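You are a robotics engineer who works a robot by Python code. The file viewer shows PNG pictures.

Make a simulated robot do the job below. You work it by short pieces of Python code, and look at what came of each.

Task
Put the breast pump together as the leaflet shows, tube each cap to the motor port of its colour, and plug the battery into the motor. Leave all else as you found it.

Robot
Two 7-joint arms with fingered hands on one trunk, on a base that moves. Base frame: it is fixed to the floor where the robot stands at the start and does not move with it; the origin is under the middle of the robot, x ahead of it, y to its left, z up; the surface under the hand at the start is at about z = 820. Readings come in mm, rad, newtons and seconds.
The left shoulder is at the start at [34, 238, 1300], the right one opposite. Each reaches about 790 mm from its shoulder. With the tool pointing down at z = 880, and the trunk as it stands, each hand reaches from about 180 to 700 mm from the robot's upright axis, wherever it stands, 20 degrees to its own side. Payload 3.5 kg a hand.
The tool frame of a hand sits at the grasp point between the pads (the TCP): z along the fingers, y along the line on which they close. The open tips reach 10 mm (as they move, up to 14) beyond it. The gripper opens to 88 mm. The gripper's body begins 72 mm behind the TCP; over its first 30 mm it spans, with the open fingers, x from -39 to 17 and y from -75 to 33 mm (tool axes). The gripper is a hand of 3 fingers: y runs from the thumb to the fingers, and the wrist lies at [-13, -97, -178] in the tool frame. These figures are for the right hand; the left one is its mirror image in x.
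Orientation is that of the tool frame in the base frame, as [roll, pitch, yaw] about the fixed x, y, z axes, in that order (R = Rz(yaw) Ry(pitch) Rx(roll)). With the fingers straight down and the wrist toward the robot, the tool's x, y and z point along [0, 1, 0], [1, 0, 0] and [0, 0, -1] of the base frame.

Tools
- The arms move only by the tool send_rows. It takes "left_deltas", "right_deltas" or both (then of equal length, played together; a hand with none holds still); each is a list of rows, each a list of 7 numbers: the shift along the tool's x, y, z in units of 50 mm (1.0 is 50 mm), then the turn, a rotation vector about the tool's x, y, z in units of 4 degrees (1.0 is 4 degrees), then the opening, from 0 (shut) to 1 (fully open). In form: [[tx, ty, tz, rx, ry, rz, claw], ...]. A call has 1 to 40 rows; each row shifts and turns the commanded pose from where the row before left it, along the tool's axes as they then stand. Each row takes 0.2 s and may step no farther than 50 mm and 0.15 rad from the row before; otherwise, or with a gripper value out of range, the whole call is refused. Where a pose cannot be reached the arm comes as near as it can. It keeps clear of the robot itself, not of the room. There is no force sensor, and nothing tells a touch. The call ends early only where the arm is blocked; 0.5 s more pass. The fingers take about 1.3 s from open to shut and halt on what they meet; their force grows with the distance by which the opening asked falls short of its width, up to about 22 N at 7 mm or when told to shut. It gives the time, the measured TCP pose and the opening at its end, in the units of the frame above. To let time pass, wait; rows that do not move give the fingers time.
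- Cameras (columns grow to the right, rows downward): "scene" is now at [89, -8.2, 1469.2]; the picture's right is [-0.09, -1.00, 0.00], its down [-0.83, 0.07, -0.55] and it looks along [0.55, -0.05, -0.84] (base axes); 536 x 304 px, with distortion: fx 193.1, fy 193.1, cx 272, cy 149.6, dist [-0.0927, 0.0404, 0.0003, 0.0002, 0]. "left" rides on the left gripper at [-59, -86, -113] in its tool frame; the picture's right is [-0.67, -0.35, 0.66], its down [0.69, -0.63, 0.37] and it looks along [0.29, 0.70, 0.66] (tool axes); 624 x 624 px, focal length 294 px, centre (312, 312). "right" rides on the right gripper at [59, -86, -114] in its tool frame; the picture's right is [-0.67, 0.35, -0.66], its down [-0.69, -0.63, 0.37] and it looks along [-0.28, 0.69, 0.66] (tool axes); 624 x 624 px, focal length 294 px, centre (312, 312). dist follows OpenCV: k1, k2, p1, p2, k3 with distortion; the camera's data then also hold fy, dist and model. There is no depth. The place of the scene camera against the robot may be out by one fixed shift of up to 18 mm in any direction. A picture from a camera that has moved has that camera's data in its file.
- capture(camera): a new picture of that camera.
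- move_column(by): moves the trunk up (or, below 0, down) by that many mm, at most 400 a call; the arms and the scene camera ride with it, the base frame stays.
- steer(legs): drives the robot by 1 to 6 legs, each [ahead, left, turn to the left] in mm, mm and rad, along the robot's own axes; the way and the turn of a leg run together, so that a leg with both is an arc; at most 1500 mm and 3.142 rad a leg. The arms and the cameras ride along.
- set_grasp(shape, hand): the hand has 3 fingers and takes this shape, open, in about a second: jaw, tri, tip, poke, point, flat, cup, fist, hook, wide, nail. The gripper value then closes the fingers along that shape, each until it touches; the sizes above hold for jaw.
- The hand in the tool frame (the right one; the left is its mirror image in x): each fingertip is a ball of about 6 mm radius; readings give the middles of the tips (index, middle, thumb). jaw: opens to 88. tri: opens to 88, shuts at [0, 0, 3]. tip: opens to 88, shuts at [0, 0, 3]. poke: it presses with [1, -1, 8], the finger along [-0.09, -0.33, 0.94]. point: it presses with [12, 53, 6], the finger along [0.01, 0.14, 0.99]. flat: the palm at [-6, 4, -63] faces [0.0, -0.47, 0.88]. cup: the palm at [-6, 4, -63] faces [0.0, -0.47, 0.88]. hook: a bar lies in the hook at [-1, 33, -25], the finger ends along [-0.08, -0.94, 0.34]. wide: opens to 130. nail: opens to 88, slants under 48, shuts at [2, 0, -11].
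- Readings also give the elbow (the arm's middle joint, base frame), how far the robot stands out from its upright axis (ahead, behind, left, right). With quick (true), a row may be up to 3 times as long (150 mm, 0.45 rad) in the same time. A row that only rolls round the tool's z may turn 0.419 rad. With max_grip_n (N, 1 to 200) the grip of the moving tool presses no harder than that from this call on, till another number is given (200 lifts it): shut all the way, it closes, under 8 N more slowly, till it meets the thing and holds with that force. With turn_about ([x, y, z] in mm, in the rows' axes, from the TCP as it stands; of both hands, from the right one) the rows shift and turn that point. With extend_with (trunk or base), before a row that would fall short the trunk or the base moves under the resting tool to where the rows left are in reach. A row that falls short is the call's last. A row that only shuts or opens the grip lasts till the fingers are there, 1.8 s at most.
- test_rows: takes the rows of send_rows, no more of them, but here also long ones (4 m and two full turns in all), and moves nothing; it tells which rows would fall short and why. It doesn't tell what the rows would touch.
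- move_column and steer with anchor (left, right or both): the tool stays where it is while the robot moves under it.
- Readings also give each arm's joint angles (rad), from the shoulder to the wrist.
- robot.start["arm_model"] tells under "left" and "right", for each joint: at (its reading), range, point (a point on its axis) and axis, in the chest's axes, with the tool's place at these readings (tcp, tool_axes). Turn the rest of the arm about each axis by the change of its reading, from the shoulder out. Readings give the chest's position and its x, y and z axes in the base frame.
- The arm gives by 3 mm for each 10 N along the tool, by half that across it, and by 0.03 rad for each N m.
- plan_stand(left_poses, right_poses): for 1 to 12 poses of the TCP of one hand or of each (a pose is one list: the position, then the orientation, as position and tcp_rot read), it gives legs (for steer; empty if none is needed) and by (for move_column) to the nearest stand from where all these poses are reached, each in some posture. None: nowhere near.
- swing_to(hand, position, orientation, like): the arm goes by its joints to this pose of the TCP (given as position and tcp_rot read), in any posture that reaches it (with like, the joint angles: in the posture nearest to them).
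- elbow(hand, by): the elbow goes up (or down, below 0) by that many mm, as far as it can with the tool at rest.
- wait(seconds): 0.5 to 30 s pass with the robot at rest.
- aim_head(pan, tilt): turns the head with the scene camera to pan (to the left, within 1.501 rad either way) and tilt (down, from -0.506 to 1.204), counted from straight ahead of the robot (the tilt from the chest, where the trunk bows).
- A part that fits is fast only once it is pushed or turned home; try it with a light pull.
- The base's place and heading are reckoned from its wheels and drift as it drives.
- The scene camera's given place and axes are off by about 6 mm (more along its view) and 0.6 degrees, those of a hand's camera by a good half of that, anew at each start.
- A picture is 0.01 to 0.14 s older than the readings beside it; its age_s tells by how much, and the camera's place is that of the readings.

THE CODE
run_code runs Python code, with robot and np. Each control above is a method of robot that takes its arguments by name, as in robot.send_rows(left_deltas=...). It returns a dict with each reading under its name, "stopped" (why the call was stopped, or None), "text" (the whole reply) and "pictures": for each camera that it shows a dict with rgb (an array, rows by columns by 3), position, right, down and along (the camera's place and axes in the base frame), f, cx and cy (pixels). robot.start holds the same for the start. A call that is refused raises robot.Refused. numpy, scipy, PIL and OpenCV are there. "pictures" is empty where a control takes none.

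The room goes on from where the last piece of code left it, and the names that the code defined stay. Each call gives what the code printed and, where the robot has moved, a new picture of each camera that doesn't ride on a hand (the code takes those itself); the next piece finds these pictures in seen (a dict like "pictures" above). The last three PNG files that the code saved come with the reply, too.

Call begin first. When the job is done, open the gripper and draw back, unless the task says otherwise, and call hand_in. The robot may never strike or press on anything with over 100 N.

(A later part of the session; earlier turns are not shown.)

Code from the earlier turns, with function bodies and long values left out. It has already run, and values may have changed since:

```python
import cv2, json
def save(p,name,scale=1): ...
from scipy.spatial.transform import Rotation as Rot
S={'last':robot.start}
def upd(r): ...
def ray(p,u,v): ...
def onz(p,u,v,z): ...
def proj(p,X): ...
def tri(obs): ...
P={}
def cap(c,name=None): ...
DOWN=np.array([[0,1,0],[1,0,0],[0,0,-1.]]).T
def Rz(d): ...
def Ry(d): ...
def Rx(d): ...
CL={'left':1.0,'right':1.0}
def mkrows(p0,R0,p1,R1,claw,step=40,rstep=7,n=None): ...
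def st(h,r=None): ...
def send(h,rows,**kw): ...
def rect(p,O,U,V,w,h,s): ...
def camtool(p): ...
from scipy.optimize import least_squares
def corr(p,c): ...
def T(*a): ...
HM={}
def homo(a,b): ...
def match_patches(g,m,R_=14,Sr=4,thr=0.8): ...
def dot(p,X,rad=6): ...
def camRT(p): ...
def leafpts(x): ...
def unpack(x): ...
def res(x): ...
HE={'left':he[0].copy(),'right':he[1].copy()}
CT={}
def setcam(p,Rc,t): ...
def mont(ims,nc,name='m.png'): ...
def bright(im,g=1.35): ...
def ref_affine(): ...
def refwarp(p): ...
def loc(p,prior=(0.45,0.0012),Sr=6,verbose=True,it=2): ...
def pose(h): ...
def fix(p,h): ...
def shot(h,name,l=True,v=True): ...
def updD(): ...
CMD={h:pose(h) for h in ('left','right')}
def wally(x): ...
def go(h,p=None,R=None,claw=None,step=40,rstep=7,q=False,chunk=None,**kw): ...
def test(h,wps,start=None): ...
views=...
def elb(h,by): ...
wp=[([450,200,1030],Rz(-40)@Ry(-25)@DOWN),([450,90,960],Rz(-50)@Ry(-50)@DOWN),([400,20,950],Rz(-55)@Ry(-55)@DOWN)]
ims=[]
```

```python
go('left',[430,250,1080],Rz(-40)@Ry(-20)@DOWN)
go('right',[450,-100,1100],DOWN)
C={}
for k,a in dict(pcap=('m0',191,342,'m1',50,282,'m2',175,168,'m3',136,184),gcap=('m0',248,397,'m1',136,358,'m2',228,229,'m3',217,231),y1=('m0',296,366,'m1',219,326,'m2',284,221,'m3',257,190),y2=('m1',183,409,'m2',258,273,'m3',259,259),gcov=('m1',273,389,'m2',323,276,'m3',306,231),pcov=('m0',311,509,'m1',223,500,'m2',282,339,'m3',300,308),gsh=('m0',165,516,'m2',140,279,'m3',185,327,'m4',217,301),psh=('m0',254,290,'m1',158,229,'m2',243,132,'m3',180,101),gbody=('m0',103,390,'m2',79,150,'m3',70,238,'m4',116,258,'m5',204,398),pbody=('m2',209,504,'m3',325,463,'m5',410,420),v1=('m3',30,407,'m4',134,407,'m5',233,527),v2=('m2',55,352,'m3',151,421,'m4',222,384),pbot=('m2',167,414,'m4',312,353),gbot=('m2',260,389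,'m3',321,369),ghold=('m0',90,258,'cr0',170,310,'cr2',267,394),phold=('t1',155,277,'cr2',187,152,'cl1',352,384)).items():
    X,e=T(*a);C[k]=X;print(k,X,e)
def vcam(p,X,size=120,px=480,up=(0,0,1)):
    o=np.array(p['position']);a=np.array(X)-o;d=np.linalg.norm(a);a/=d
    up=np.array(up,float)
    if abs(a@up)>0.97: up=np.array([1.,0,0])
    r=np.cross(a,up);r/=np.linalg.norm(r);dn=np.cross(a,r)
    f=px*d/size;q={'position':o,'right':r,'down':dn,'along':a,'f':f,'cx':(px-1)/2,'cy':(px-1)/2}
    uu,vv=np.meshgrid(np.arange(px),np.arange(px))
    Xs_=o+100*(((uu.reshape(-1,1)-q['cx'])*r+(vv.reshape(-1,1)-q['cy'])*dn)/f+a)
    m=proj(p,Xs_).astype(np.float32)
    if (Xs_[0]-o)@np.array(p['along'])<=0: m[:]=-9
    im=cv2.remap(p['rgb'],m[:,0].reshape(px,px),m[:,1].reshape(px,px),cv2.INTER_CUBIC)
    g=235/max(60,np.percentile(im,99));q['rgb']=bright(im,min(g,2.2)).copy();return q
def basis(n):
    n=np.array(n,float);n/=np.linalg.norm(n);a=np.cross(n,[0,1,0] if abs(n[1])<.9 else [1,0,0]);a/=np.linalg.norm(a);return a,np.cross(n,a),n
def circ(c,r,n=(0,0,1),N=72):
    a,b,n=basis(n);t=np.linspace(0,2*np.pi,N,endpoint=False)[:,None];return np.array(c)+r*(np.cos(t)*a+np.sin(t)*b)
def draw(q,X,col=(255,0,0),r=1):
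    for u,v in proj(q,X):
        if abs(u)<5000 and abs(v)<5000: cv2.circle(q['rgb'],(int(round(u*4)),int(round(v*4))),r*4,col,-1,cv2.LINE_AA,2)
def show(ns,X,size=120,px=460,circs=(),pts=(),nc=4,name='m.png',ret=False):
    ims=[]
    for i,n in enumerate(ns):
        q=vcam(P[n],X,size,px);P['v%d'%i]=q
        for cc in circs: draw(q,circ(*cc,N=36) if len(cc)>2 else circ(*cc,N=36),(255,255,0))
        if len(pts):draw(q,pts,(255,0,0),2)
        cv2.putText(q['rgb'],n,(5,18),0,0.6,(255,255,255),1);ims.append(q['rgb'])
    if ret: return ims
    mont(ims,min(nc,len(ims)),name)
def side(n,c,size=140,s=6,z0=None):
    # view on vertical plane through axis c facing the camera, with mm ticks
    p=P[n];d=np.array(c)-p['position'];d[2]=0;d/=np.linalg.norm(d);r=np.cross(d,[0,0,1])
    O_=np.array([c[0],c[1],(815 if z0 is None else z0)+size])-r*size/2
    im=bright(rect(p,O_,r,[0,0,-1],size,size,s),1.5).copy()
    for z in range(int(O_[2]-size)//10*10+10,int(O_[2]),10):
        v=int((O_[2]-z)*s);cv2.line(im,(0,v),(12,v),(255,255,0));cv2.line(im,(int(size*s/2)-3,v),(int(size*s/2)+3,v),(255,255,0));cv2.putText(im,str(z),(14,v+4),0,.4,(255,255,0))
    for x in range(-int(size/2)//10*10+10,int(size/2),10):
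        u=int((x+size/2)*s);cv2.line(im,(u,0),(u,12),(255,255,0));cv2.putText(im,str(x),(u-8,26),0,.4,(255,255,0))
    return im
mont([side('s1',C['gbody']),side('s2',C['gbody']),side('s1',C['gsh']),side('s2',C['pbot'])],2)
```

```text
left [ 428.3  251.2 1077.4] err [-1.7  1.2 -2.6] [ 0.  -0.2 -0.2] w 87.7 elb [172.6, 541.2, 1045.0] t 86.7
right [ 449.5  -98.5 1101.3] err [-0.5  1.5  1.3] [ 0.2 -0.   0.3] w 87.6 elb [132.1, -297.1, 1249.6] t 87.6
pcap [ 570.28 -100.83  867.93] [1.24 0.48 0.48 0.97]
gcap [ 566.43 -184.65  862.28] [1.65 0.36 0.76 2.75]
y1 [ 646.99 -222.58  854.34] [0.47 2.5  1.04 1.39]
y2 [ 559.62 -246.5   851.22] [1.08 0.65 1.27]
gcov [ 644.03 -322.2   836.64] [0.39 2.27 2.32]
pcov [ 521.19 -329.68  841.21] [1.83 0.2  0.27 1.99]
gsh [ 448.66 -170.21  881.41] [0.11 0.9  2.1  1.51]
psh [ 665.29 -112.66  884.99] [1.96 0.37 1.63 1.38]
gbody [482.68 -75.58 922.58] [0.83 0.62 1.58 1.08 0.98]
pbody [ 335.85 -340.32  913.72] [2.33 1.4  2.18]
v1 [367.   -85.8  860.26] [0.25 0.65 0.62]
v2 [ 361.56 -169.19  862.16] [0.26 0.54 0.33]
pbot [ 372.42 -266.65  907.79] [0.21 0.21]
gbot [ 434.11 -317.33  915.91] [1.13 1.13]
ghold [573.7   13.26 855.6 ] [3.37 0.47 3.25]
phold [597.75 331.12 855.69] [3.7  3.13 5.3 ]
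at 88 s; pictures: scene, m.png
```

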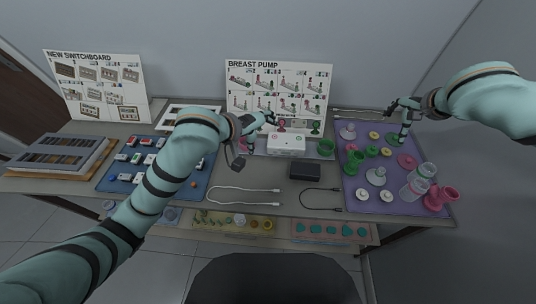

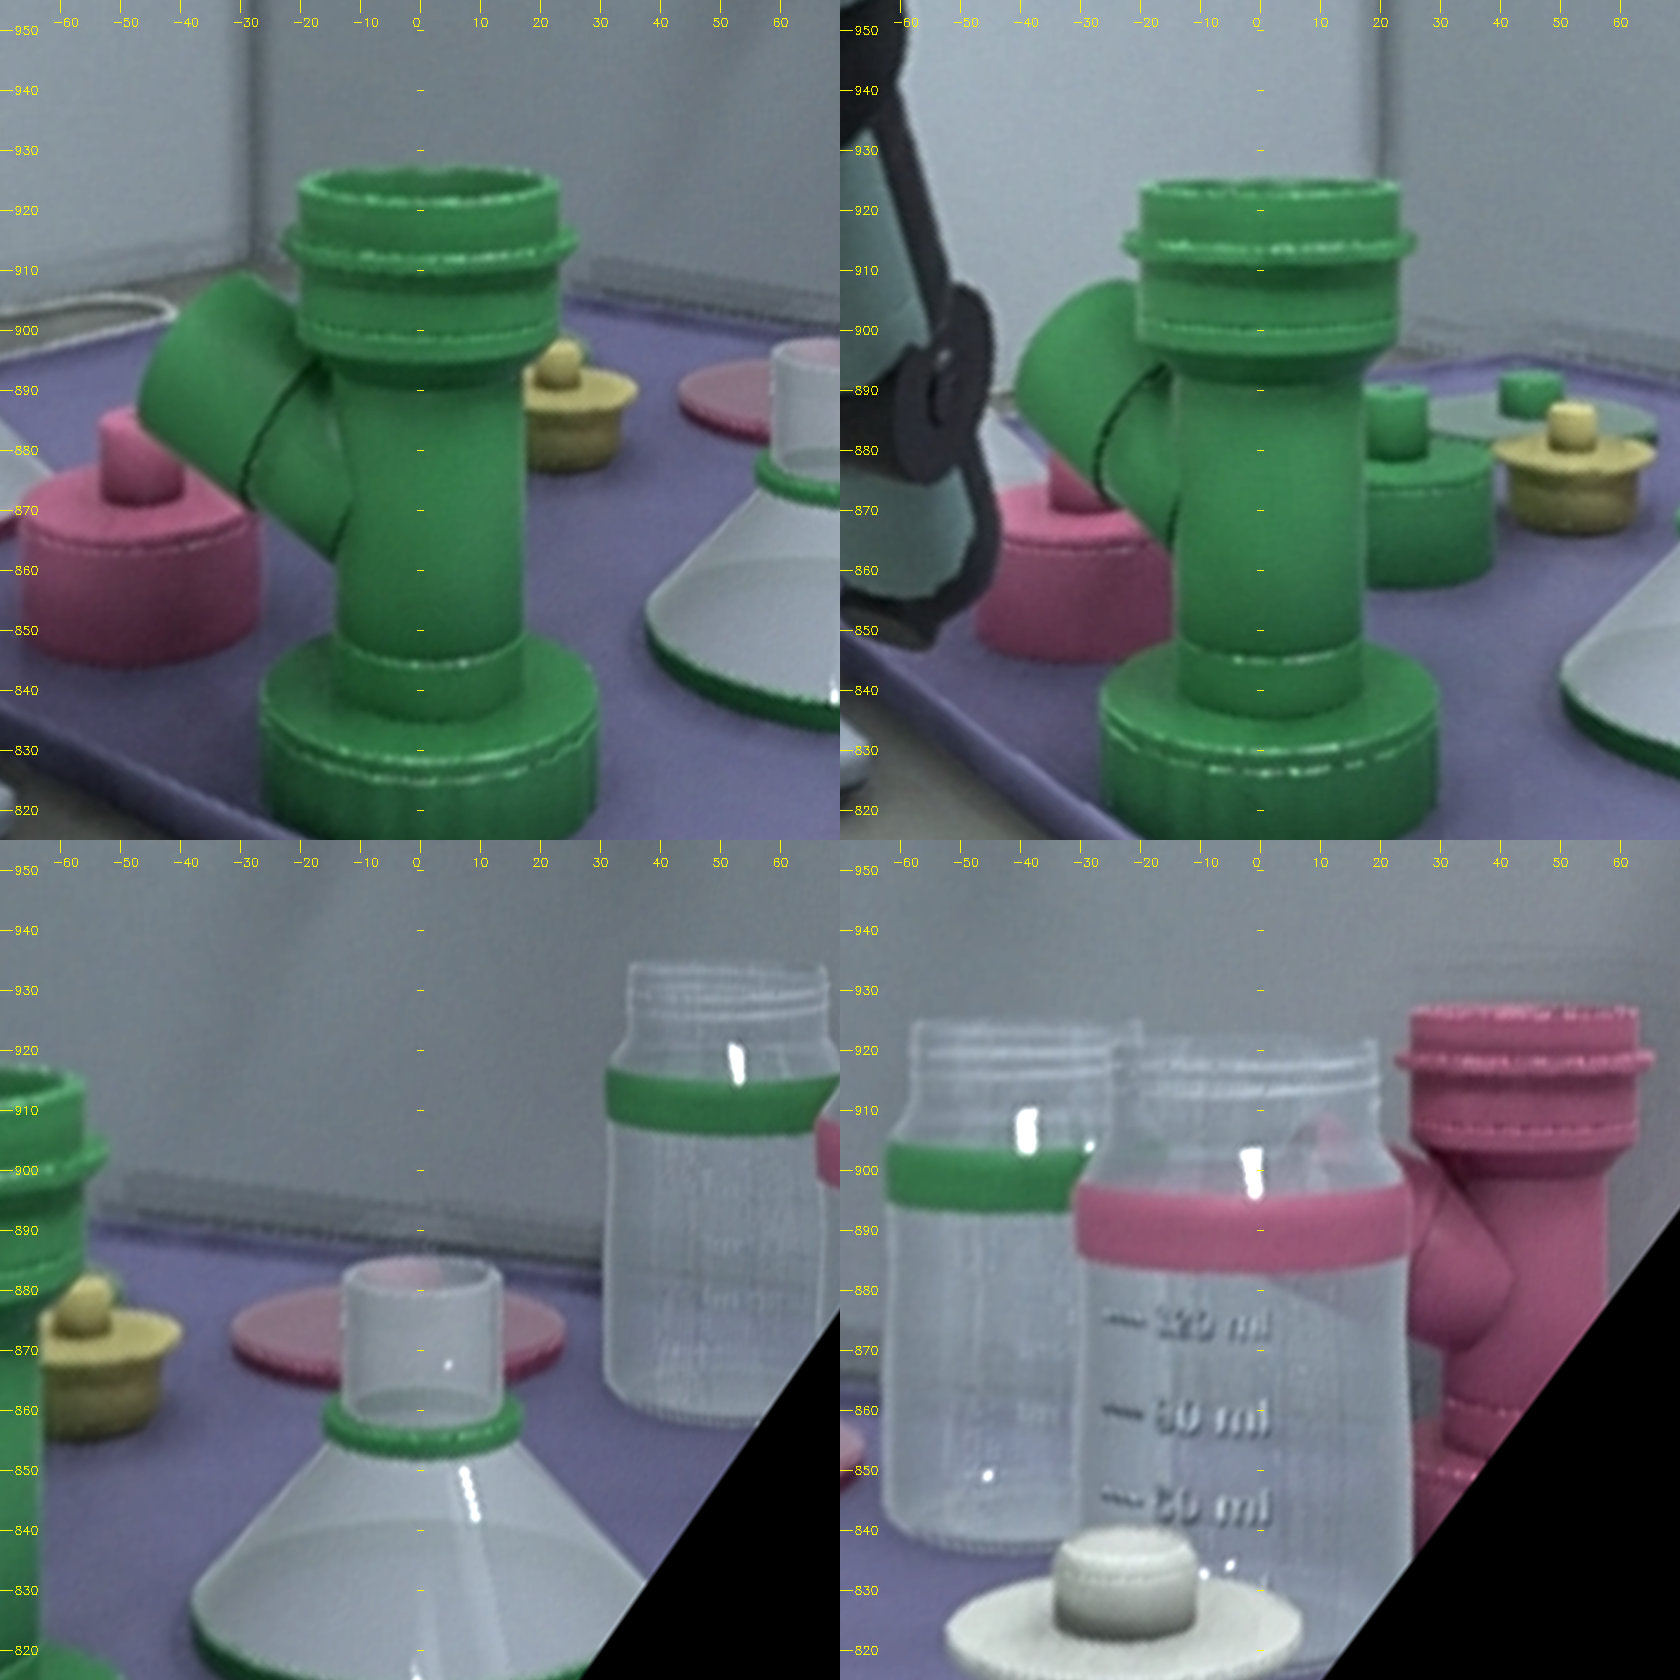

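```python
from scipy.ndimage import map_coordinates
def samp(p,uv):
    if 'f32' not in p: p['f32']=np.sqrt(cv2.GaussianBlur(p['rgb'].astype(np.float32),(0,0),0.7)*255)
    sh=uv.shape[:-1];m=uv.reshape(-1,1,2).astype(np.float32)
    return cv2.remap(p['f32'],m[:,:,0],m[:,:,1],cv2.INTER_LINEAR,borderMode=cv2.BORDER_REPLICATE).reshape(*sh,3)
def edges(p,X,Tn,k,usemask=True,thr=3):
    a=proj(p,X);b=proj(p,X+Tn*0.1);t=b-a;t/=np.linalg.norm(t,axis=1,keepdims=True)+1e-9;nr=np.c_[t[:,1],-t[:,0]]
    ss=np.arange(-k-0.5,k+0.51,0.25);uv=a[:,None]+ss[None,:,None]*nr[:,None]
    I=(samp(p,uv)*2+samp(p,uv+t[:,None]*1.0)+samp(p,uv-t[:,None]*1.0))/4
    g=np.linalg.norm(I[:,4:]-I[:,:-4],axis=2);sm=ss[2:-2]
    pk=np.zeros_like(g,bool);pk[:,1:-1]=(g[:,1:-1]>=g[:,:-2])&(g[:,1:-1]>=g[:,2:])
    sc=g*pk*np.exp(-0.5*(sm/(0.8*k))**2);j=sc.argmax(1);i=np.arange(len(X));gm=g[i,j]*(sc[i,j]>0)
    ok=(gm>thr)&(a.min(1)>4)&(a.max(1)<619)&((X-p['position'])@p['along']>20)
    if usemask and 'hand' in p:
        ai=np.clip(a.astype(int),0,623);ok&=HM[p['hand']][ai[:,1],ai[:,0]]==0
    return a+sm[j][:,None]*nr,nr,ok,gm
def model_pts(p,c,n,prims,N=48):
    a,b,n=basis(n);X=[];Tn=[];d=p['position']-c;dp=d-n*(d@n);Dn=np.linalg.norm(dp);e=dp/Dn;e2=np.cross(n,e)
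    for pr in prims:
        if pr[0]=='c':
            _,z,r,vis=pr
            if vis=='all': t=np.linspace(0,2*np.pi,N,endpoint=False)
            elif vis=='front': t=np.linspace(-1,1,N//2)*1.2
            elif vis=='back': t=np.pi+np.linspace(-1,1,N//2)*1.3
            else: t=np.radians(np.concatenate([np.linspace(u,v,max(3,int(N*abs(v-u)/360))) for u,v in vis]))
            t=t[:,None];X.append(c+n*z+r*(np.cos(t)*e+np.sin(t)*e2));Tn.append(-np.sin(t)*e+np.cos(t)*e2)
        else:
            _,z0,z1,r=pr[:4];t=np.arccos(np.clip(r/Dn,0,1));m=pr[4] if len(pr)>4 else 10
            for sg in (1,-1):
                X.append(c+np.linspace(z0,z1,m)[:,None]*n+r*(np.cos(t)*e+sg*np.sin(t)*e2));Tn.append(np.tile(n*sg,(m,1)))
    return np.vstack(X),np.vstack(Tn)
def fit(ns,c,primf,par=(),n=(0,0,1),free='xyz',ks=(4,3,2,1.5),usemask=True,v=True,psig=2.0,sig=None):
    c=np.array(c,float);n=np.array(n,float);n/=np.linalg.norm(n);a,b,_=basis(n);par=np.array(par,float)
    sg=np.array([20 if 'x' in free else .001,20 if 'y' in free else .001,20 if 'z' in free else .001]+[.2 if 't' in free else 1e-5]*2+[psig]*len(par))
    if sig is not None: sg[:5]=sig
    x=np.zeros(5+len(par))
    def un(x):
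        nn=n+x[3]*a+x[4]*b;return c+x[:3],nn/np.linalg.norm(nn),primf(*(par+x[5:]))
    for k in ks:
        cc,nn,pr=un(x);E=[]
        for m in ns:
            X,Tn=model_pts(P[m],cc,nn,pr);E.append(edges(P[m],X,Tn,k,usemask))
        def f(x):
            cc,nn,pr=un(x);o=[]
            for m,(uv,nr,ok,gm) in zip(ns,E):
                X,_=model_pts(P[m],cc,nn,pr);o.append((((proj(P[m],X)-uv)*nr).sum(1)*np.minimum(1,np.sqrt(gm/15)))[ok]/0.5)
            return np.r_[np.concatenate(o),x/sg]
        s=least_squares(f,x,x_scale=sg,loss='cauchy',f_scale=max(1,k/2));x=s.x
    cc,nn,pr=un(x)
    if v: print('fit c',cc,'n',np.round(nn,3),'par',par+x[5:],'med',round(float(np.median(np.abs(s.fun[:-len(x)]))*.5),2),len(s.fun))
    return cc,nn,pr
def ov(ns,res,size=110,px=400,X=None):
    ims=[]
    if not isinstance(res,list):res=[res]
    for i,m in enumerate(ns):
        cc,nn,pr=res[0];q=vcam(P[m],cc if X is None else X,size,px);P['v%d'%i]=q
        for cc,nn,pr in res: draw(q,model_pts(P[m],cc,nn,pr,N=30)[0],(255,255,0))
        cv2.putText(q['rgb'],m,(5,18),0,0.6,(255,255,255),1);ims.append(q['rgb'])
    return ims
hold=lambda ro,ri,h:[('c',0,ro,'all'),('c',0,ri,'all'),('c',-h,ro,'front'),('s',-h+3,-3,ro)]
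ims=[]
ns=['cr0','cr1','cr2','cr6','cl2','cl6','cl8','m0','t3','s1'];GH=fit(ns,C['ghold'],hold,(32,29,30),ks=(6,4,3,2,1.5));ims+=ov(ns[::3],GH)
ns=['t1','cr2','cr5','cr6','cr8','cl0','cl1','cl9','L1','L2'];PH=fit(ns,C['phold'],hold,(32,29,30),ks=(6,4,3,2,1.5));ims+=ov(ns[::3],PH)
bot=lambda rb,rn,zb1,zb0:[('c',0,rn,'all'),('c',zb1,rb,'front'),('c',zb0,rb,'front'),('s',zb0,zb1,rb,5),('s',-85,zb0-3,rb-.5)]
ns=['m2','m4','s2','m3'];PB=fit(ns,[370,-264,920],bot,(27.5,22,-21,-32),ks=(6,4,3,2,1.5));ims+=ov(ns,PB)
ns=['m2','m3','s1','cr4','cr0'];GB=fit(ns,[433,-317,920],bot,(27.5,22,-21,-32),ks=(6,4,3,2,1.5));ims+=ov(ns[:4],GB)
mont(ims,4)
```

```text
fit c [573.47   8.92 867.48] n [ 0. -0.  1.] par [30.57 30.53 41.77] med 0.26 1177
fit c [598.34 327.96 867.5 ] n [0. 0. 1.] par [31.73 31.65 39.13] med 0.34 1227
fit c [ 374.07 -263.6   919.93] n [ 0. -0.  1.] par [ 27.91  22.52 -20.65 -32.41] med 0.25 399
fit c [ 435.87 -319.17  919.44] n [ 0. -0.  1.] par [ 27.33  23.16 -19.8  -31.49] med 0.33 525
at 88 s; pictures: m.png
```

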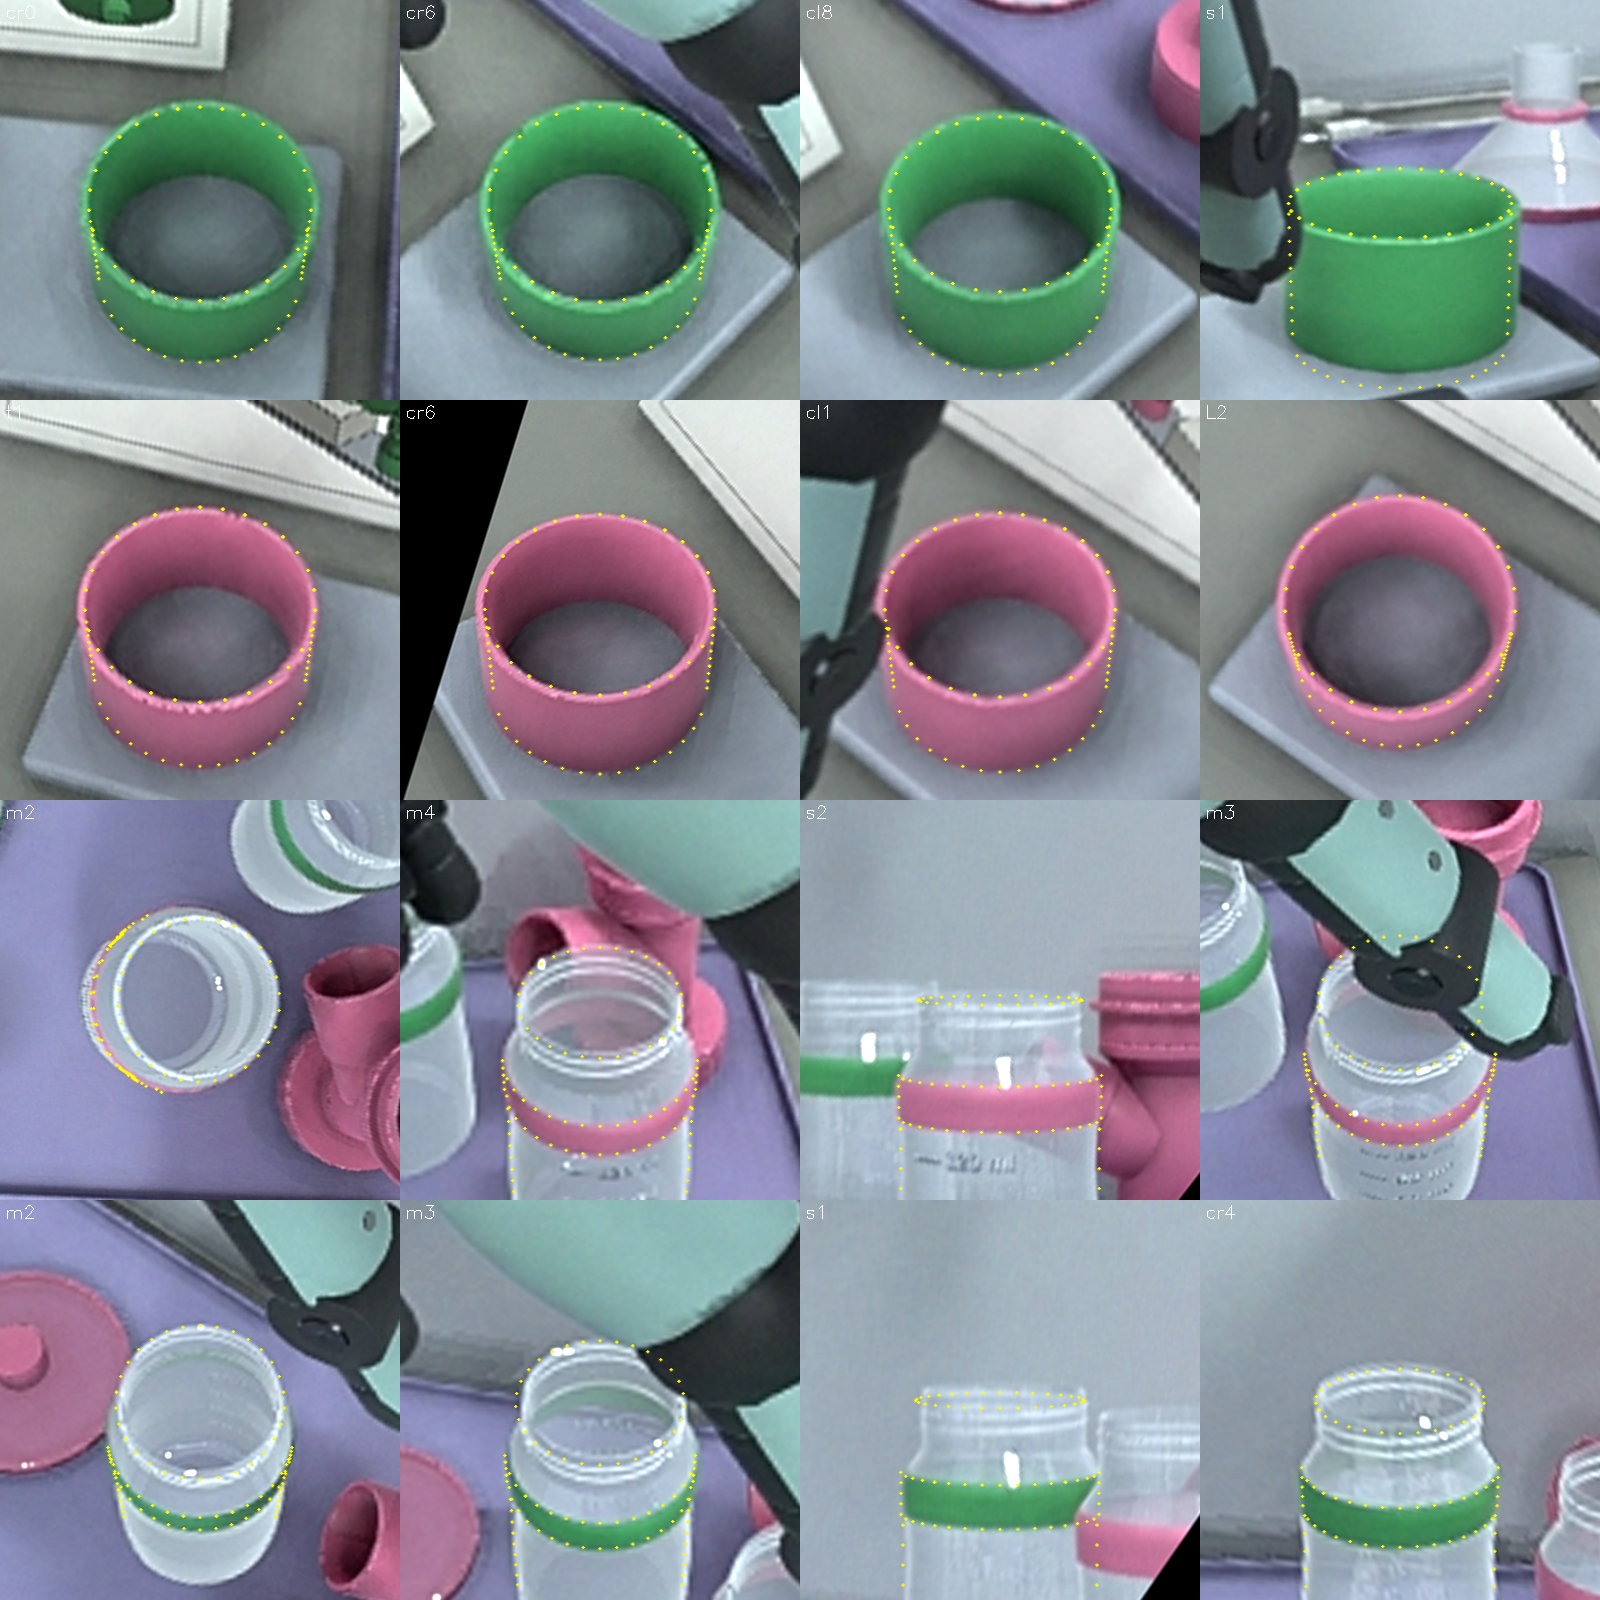

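```python
hold=lambda ro,h:[('c',0,ro,'back'),('c',-h,ro,'front'),('s',-h+3,-3,ro)]
ims=[]
ns=['cr0','cr1','cr2','cr6','cl2','cl6','cl8','m0','t3','s1'];GH=fit(ns,GH[0],hold,(33,37),ks=(3,2,1.5));ims+=ov(ns[::9],GH,px=360)
ns=['t1','cr2','cr5','cr6','cr8','cl0','cl1','cl9','L1','L2'];PH=fit(ns,PH[0],hold,(33,37),ks=(3,2,1.5));ims+=ov(ns[::9],PH,px=360)
valve=lambda r,rk,hk,t:[('c',0,r,'back'),('c',-t,r,'front'),('c',hk,rk,'front')]
ns=['m3','m4','m5','cr0','s2'];V1=fit(ns,C['v1']-[0,0,8],valve,(22,9,8,2),ks=(6,4,3,2,1.5));ims+=ov(ns[::4],V1,70,px=360)
ns=['m2','m3','m4','s2'];V2=fit(ns,C['v2']-[0,0,8],valve,(22,9,8,2),ks=(6,4,3,2,1.5));ims+=ov(ns[::3],V2,70,px=360)
body=lambda rt,rb,h,hb:[('c',0,rt,'back'),('c',-h,rb,'front'),('s',-h+2,-h+hb-2,rb,5),('s',-7,-2,rt,3),('s',-24,-14,rt,4),('s',-72,-62,15.7,4)]
ns=['s1','s2','m2','m4','cl2','cr8','cr7'];GBD=fit(ns,[481,-77,924],body,(21.7,28.3,101,18),ks=(6,4,3,2,1.5));ims+=ov(ns[::2],GBD,140,px=360,X=GBD[0]-[0,0,45])
R0=P['R0'];P['R0f']=setcam(R0,camRT(R0)[0]@Rot.from_rotvec(HE['right'][3:]).as_matrix(),camRT(R0)[1]+camRT(R0)[0]@HE['right'][:3])
ns=['s2','m2','R0f','m3'];PBD=fit(ns,[333,-343,924],body,(21.7,28.3,101,18),ks=(8,6,4,3,2,1.5),psig=0.1);ims+=ov(ns,PBD,140,px=360,X=PBD[0]-[0,0,45])
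mont(ims,4)
```

```text
fit c [573.51   8.91 867.08] n [-0. -0.  1.] par [32.85 35.66] med 0.19 594
fit c [597.16 328.46 866.96] n [-0.  0.  1.] par [33.01 35.76] med 0.21 627
fit c [367.54 -85.21 854.05] n [-0.  0.  1.] par [22.01  7.49  6.28  2.59] med 0.4 340
fit c [ 361.34 -169.28  854.55] n [-0.  0.  1.] par [21.9   7.69  8.55  2.64] med 0.25 285
fit c [482.38 -77.02 923.83] n [-0.  0.  1.] par [21.88 27.99 99.91 18.  ] med 0.4 531
fit c [ 340.08 -338.61  921.99] n [ 0. -0.  1.] par [ 21.91  28.38 101.02  18.  ] med 0.35 194
at 88 s; pictures: m.png
```

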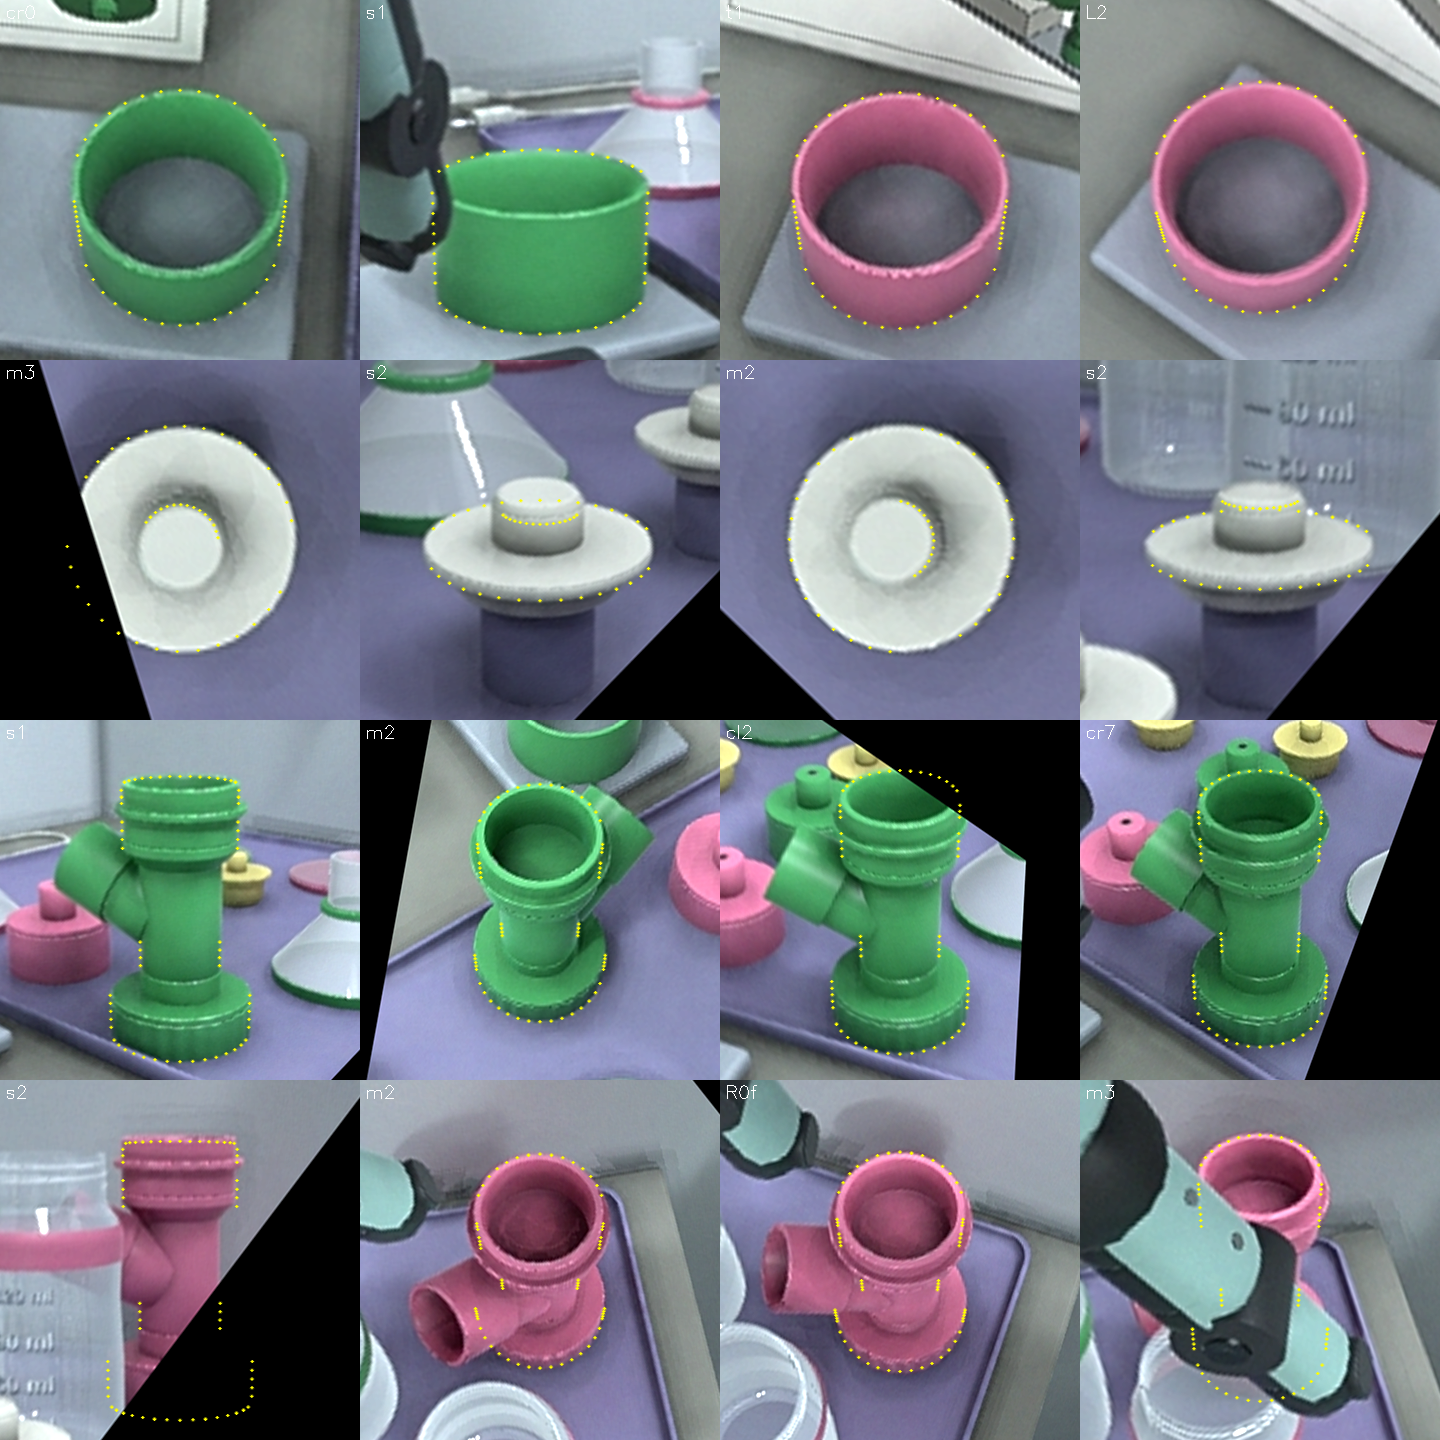

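```python
def grip(h,claw,n=None):
    CL[h]=claw;kw={} if n is None else {'max_grip_n':n}
    r=upd(robot.send_rows(**{h+'_deltas':[[0,0,0,0,0,0,claw]]},**kw))
    r=upd(robot.send_rows(**{h+'_deltas':[[0,0,0,0,0,0,claw]]*2}))
    print('grip',h,r[h+'_width'],r[h+'_fingertips'],r['stopped']);return r
def settle(h,p,R=None,tol=0.7,it=2):
    # make measured pose equal p by offsetting the command
    p=np.array(p,float)
    for i in range(it):
        q=fix(cap(h),h);m=(q['tcpc'][0]+q['tcp'][0])/2;e=p-m
        if np.linalg.norm(e)<tol: break
        go(h,CMD[h][0]+e,R,q=True)
    print('settle',h,np.round(pose(h)[0]-p,1),'cmd-off',np.round(CMD[h][0]-p,1))
def mv(h,d,**kw): return go(h,CMD[h][0]+np.array(d,float),**kw)
def tcp_for(c,R,h='right',off=(-1.5,0,0)):
    o=np.array(off,float)
    if h=='left':o[0]*=-1
    return np.array(c,float)-R@o
elb('right',-90)
Rg=Rz(-10)@DOWN
tp=tcp_for([374.1,-263.6,919],Rg)
def wally(x): return -440-0.055*(x-290)
go('right',[420,-200,1020],Rg,claw=0.8,chunk=2)
go('right',tp+[0,0,40],Rg,chunk=2);settle('right',tp+[0,0,40])
print(S['last']['stands out'],S['last']['right_fingertips'])
p=shot('right','a',l=False)
res=fit(['a','s2','m4'],PB[0],bot,(27.5,22.5,-20.3,-32),ks=(3,2,1.5),psig=.2)
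mont([bright(p['rgb'])]+ov(['a'],res,px=624,size=150),2)
```

```text
elbow [139.0, -260.8, 1156.9] None
right [ 419.3 -200.4 1019.6] err [-0.7 -0.4 -0.4] [0.4 0.  0.1] w 71.1 elb [46.3, -270.3, 1121.5] t 91.0
right [ 373.8 -263.2  958.5] err [-0.6 -1.1 -0.5] [0.4 0.1 0.1] w 71.1 elb [-12.8, -259.2, 1109.3] t 92.8
settle right [-0.9 -0.4  0.7] cmd-off [0.5 1.2 1.8]
[482.0, 230.0, 388.0, 557.0] [[5.8, 41.1, 3.3], [-8.8, 41.5, 2.5], [-0.1, -42.2, 3.1]]
fit c [ 374.3  -263.69  919.96] n [ 0. -0.  1.] par [ 28.05  22.85 -20.42 -32.52] med 0.28 298
at 94 s; pictures: scene, m.png
```

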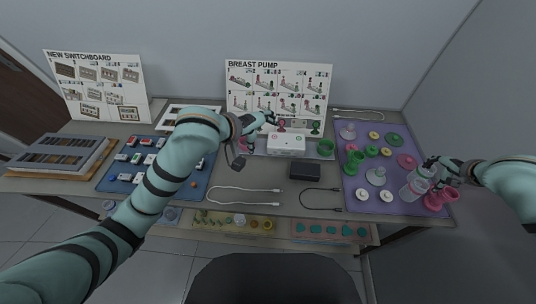

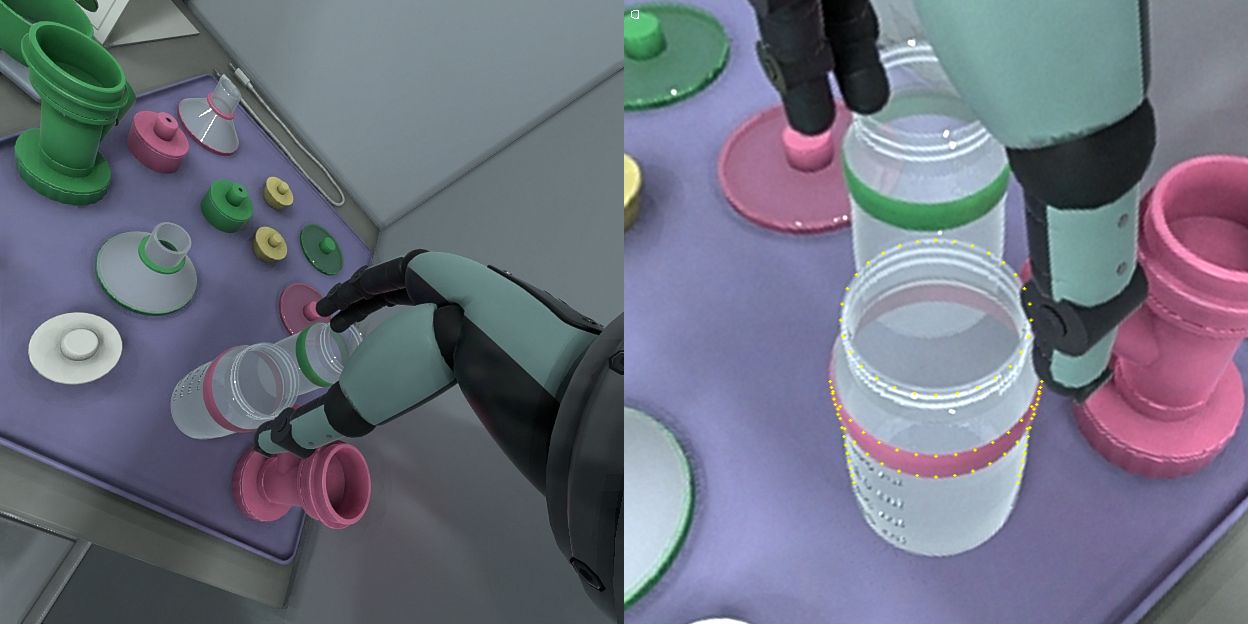

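```python
mv('right',[0.5,0,-42],step=15)
grip('right',0.0,20)
pa=shot('right','a',l=False)
mv('right',[0,0,20],step=10)
mv('right',[0,0,110],step=30)
pb=shot('right','b',l=False);print(S['last']['right_fingertips'])
def intool(p,res):
    t,R=p['best'];return R.T@(res[0]-t),R.T@res[1]
ra=fit(['a'],PB[0],bot,(28,22.8,-20.4,-32.5),ks=(3,2,1.5),psig=.05,free='xy');print(intool(pa,ra))
o=intool(pa,ra);t,R=pb['best']
rb=fit(['b'],t+R@o[0],bot,(28,22.8,-20.4,-32.5),n=R@o[1],ks=(3,2,1.5),psig=.05,sig=[3,3,1,.05,.05]);print(intool(pb,rb))
mont([bright(pb['rgb'])]+ov(['a'],ra,px=624,size=180)+ov(['b'],rb,px=624,size=180),3)
```

```text
right [ 374.8 -262.5  915.8] err [-0.5 -1.5 -3. ] [ 0.4 -0.   0.1] w 71.1 elb [-10.1, -245.2, 1091.3] t 95.0
grip right 33.9 [[4.5, 21.6, 3.3], [-9.1, 23.3, 3.0], [-0.4, -27.6, 2.6]] None
right [ 375.  -262.5  937.5] err [-0.3 -1.5 -1.3] [ 0.4 -0.   0.1] w 33.5 elb [-13.2, -254.5, 1100.5] t 98.6
right [ 375.7 -262.2 1048.4] err [ 0.4 -1.2 -0.4] [ 0.4 -0.   0.1] w 33.3 elb [-3.8, -286.6, 1156.4] t 100.3
[[5.5, 21.7, 2.9], [-9.1, 23.3, 3.0], [-0.4, -27.6, 2.6]]
fit c [ 373.72 -263.85  919.93] n [-0. -0.  1.] par [ 27.    22.82 -19.35 -32.48] med 0.4 76
(array([-2.14, -0.93, -3.52]), array([ 0.01, -0.  , -1.  ]))
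fit c [ 372.48 -264.   1052.64] n [-0.01  0.01  1.  ] par [ 28.    22.81 -19.43 -32.5 ] med 0.21 74
(array([-2.86, -1.92, -4.06]), array([ 0.02, -0.02, -1.  ]))
at 100 s; pictures: scene, m.png
```

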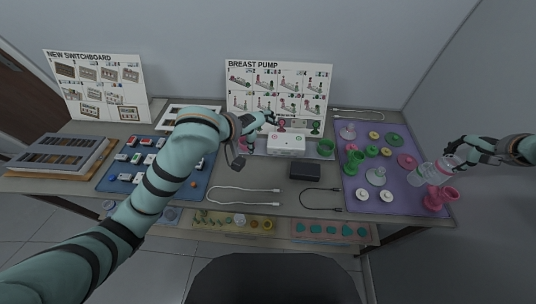

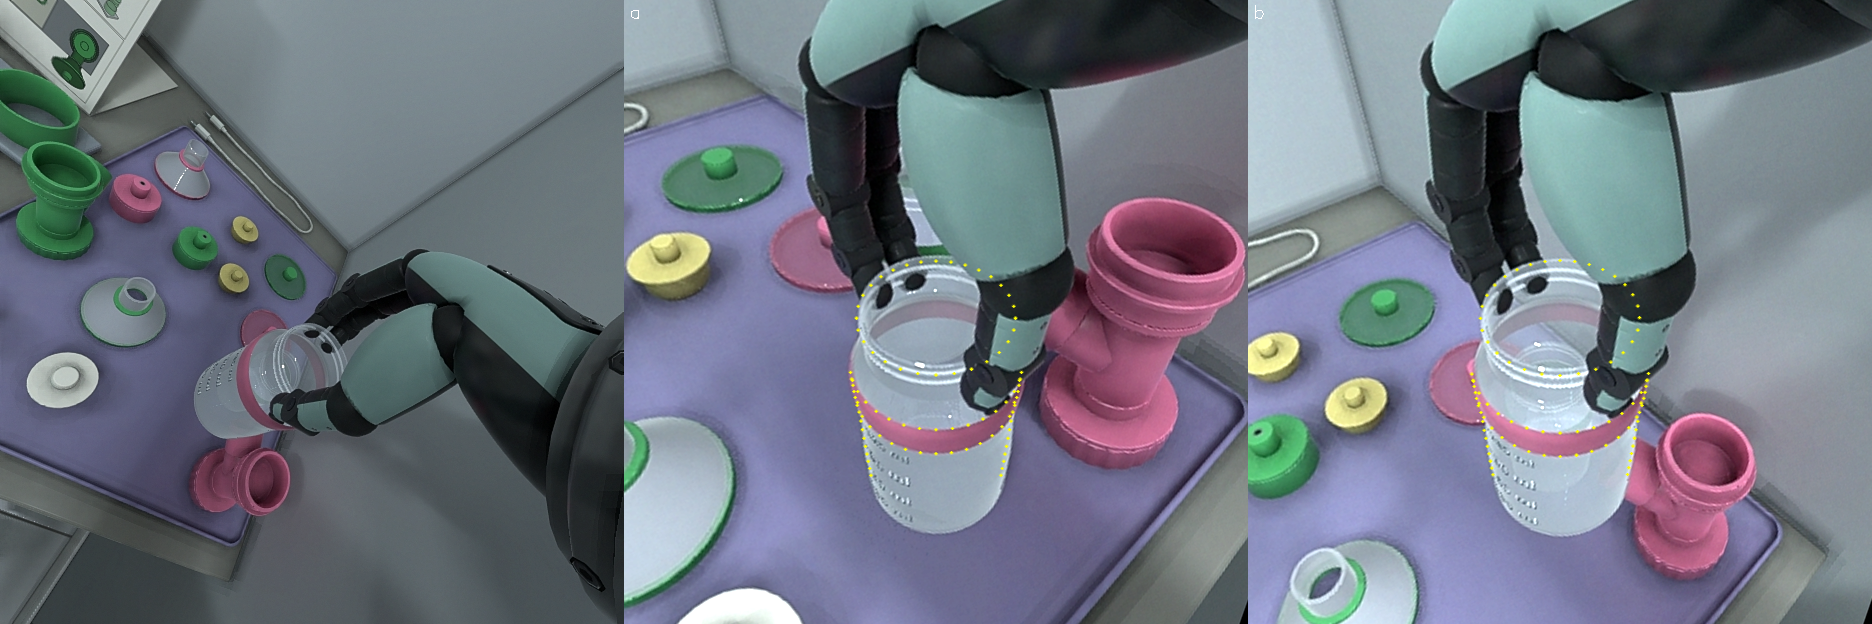

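```python
go('left',[430,520,1080],Rz(-45)@Ry(-30)@DOWN)
go('right',[450,-100,1060],Rz(0)@DOWN,chunk=3)
go('right',[500,120,1060],Rz(25)@DOWN)
def column(by,anchor='both'):
    r=upd(robot.move_column(by=by,anchor=anchor));print(r['stopped'],r['chest position'],r['trunk travel left (down, up)'],r['chest axes'][0])
    for h in CMD: print(h,pose(h)[0]-CMD[h][0]);CMD[h]=pose(h)
column(-90)
Rp=Rz(35)@DOWN
test('right',[([597,328,1000],Rp),([597,328,915],Rp)])
def obs_pose(X,az,dist=260,z=None,tilt=-50,h='left',da=5):
    sg=1 if h=='left' else -1
    R=Rz(az+sg*da)@Ry(tilt)@DOWN
    cp=np.array([X[0]-dist*np.cos(np.radians(az)),X[1]-dist*np.sin(np.radians(az)),z if z else X[2]+60])
    return cp-R@CT[h][0],R
o=obs_pose([597,328,900],-60);print(o[0]);test('left',[o])
```

```text
left [ 430.7  519.9 1080.9] err [ 0.7 -0.1  0.9] [ 0.1 -0.   0. ] w 87.7 elb [41.4, 692.1, 1100.3] t 102.9
right [ 449.3 -100.8 1059.9] err [-0.7 -0.8 -0.1] [-0.   0.   0.1] w 32.8 elb [120.0, -262.2, 1143.0] t 105.1
right [ 499.6  118.2 1059.9] err [-0.4 -1.8 -0.1] [ 0.   0.1 -0.1] w 32.7 elb [248.3, -141.5, 1121.8] t 107.5
None [-4.2, 222.1, 1203.0] [-276.0, 179.0] [0.9963, 0.0041, -0.0858]
left [1.99 1.38 0.8 ]
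right [-1.33 -1.87  1.9 ]
3 rows: every row is in reach
[596.51 470.82 951.59]
2 rows: every row is in reach
at 110 s; pictures: scene
```

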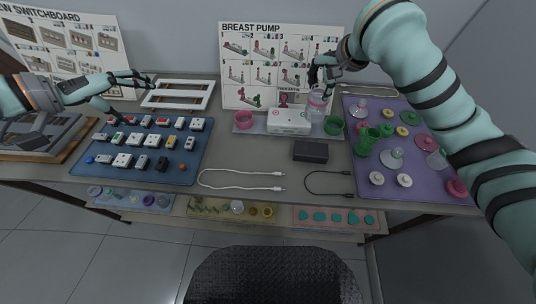

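```python
go('left',*obs_pose([597,328,900],-65,dist=280))
PHc=PH[0].copy();GHc=GH[0].copy()
OT=intool(pb,rb)
tp=np.array([PHc[0],PHc[1],985])-Rp@OT[0]
go('right',[tp[0],tp[1],1030],Rp)
go('right',tp,Rp,step=20)
botf=lambda:[('c',0,22.8,'all'),('c',-20,27.8,'front'),('c',-32.3,27.8,'front'),('s',-32,-20,27.8,5),('s',-90,-36,27.3,16)]
def look(primf,ot,ns=('right','left'),sig=[4,4,3,.05,.05],size=170,ks=(5,4,3,2,1.5),hand='right',extra=[],dz=-40,px=620):
    nm=[]
    for h in ns: shot(h,h[0]);nm.append(h[0])
    t,R=P[hand[0]]['best']
    res=fit(nm,t+R@ot[0],primf,n=R@ot[1],ks=ks,sig=sig)
    print('intool',*intool(P[hand[0]],res),'tcp',t,'cmd',CMD[hand][0])
    mont(ov(nm,[res]+extra,px=px,size=size,X=res[0]+res[1]*dz),2)
    return res
res=look(botf,OT,extra=[PH],size=200,dz=-70)
print('bottom',res[0]-98*res[1],PHc)
```

```text
left [600.  486.6 952. ] err [-0.5 -1.8  0.4] [0.  0.3 0. ] w 87.7 elb [222.7, 598.6, 1005.5] t 111.3
right [ 596.9  333.2 1029.9] err [-0.2  1.3 -0.1] [-0.2  0.1  0.2] w 31.3 elb [340.8, 50.7, 1139.4] t 113.2
right [598.3 332.4 981. ] err [1.2 0.5 0.1] [-0.1 -0.   0.2] w 31.8 elb [332.5, 47.6, 1114.5] t 114.7
loc 38 dt [-0.43 -0.03  0.73] dr [ 0.05 -0.05  0.03] rms 0.047
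loc 60 dt [-1.07  0.65  0.69] dr [ 0.05 -0.01 -0.1 ] rms 0.047
fit c [598.97 326.87 983.24] n [ 0.04 -0.02  1.  ] par [] med 0.29 201
intool [-6.19 -0.66 -2.54] [-0.04  0.02 -1.  ] tcp [595.96 332.32 980.7 ] cmd [597.09 331.91 980.94]
bottom [595.28 329.11 885.34] [597.16 328.46 866.96]
at 115 s; pictures: scene, m.png
```

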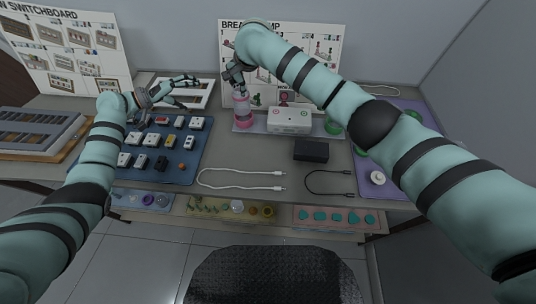

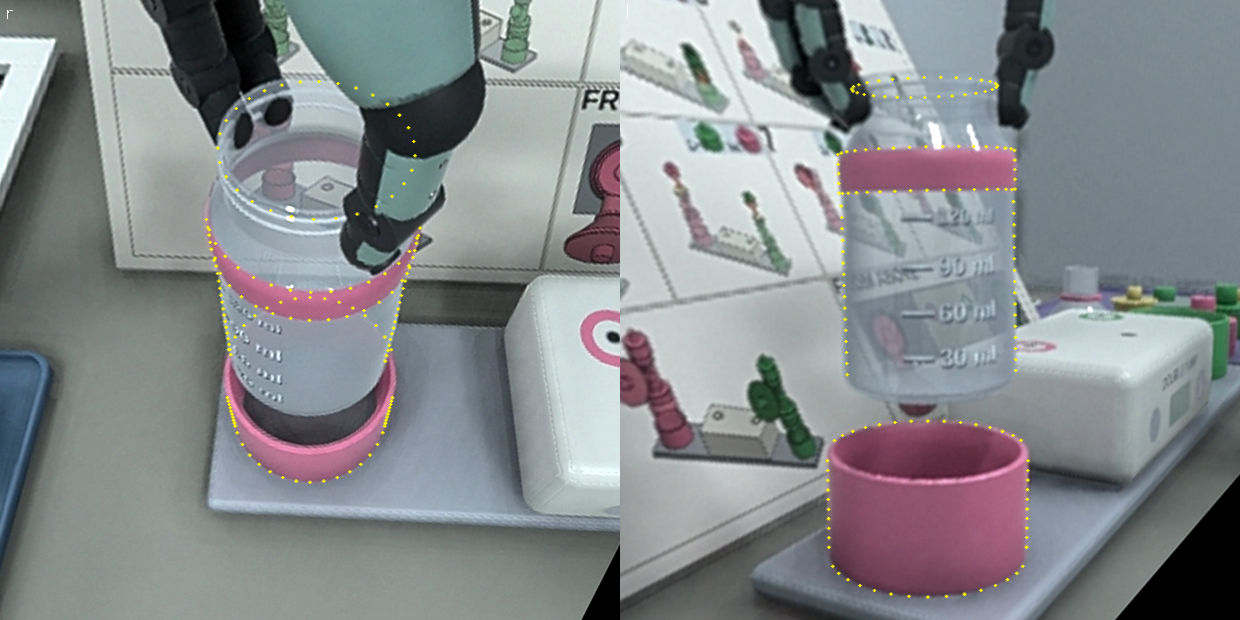

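```python
def rot_between(a,b):
    a=np.array(a,float)/np.linalg.norm(a);b=np.array(b,float)/np.linalg.norm(b);v=np.cross(a,b);s=np.linalg.norm(v)
    return np.eye(3) if s<1e-9 else Rot.from_rotvec(v/s*np.arctan2(s,a@b)).as_matrix()
def align(h,c,n,tc,tn=(0,0,1),step=10,**kw):
    Rd=rot_between(n,tn);p0,R0=CMD[h]
    return go(h,np.array(tc,float)+Rd@(p0-c),Rd@R0,step=step,rstep=3,**kw)
OT=intool(P['r'],res)
align('right',res[0],res[1],[PHc[0],PHc[1],867+98+5])
res=look(botf,OT,extra=[PH],size=200,dz=-70);print('bottom',res[0]-98*res[1]-PHc)
```

```text
right [596.6 333.7 966.5] err [ 1.2  0.3 -1. ] [0.3 0.  0. ] w 32.5 elb [334.0, 47.6, 1104.2] t 115.5
loc 40 dt [-1.05  0.14  0.04] dr [-0.03  0.    0.06] rms 0.039
loc 62 dt [-1.25  0.64  0.9 ] dr [ 0.06  0.01 -0.08] rms 0.043
fit c [597.08 329.3  969.62] n [-0.03  0.02  1.  ] par [] med 0.27 199
intool [-5.79 -0.64 -3.19] [-0.01  0.01 -1.  ] tcp [594.41 334.35 966.24] cmd [595.38 333.44 967.51]
bottom [ 2.35 -0.87  4.7 ]
at 116 s; pictures: scene, m.png
```

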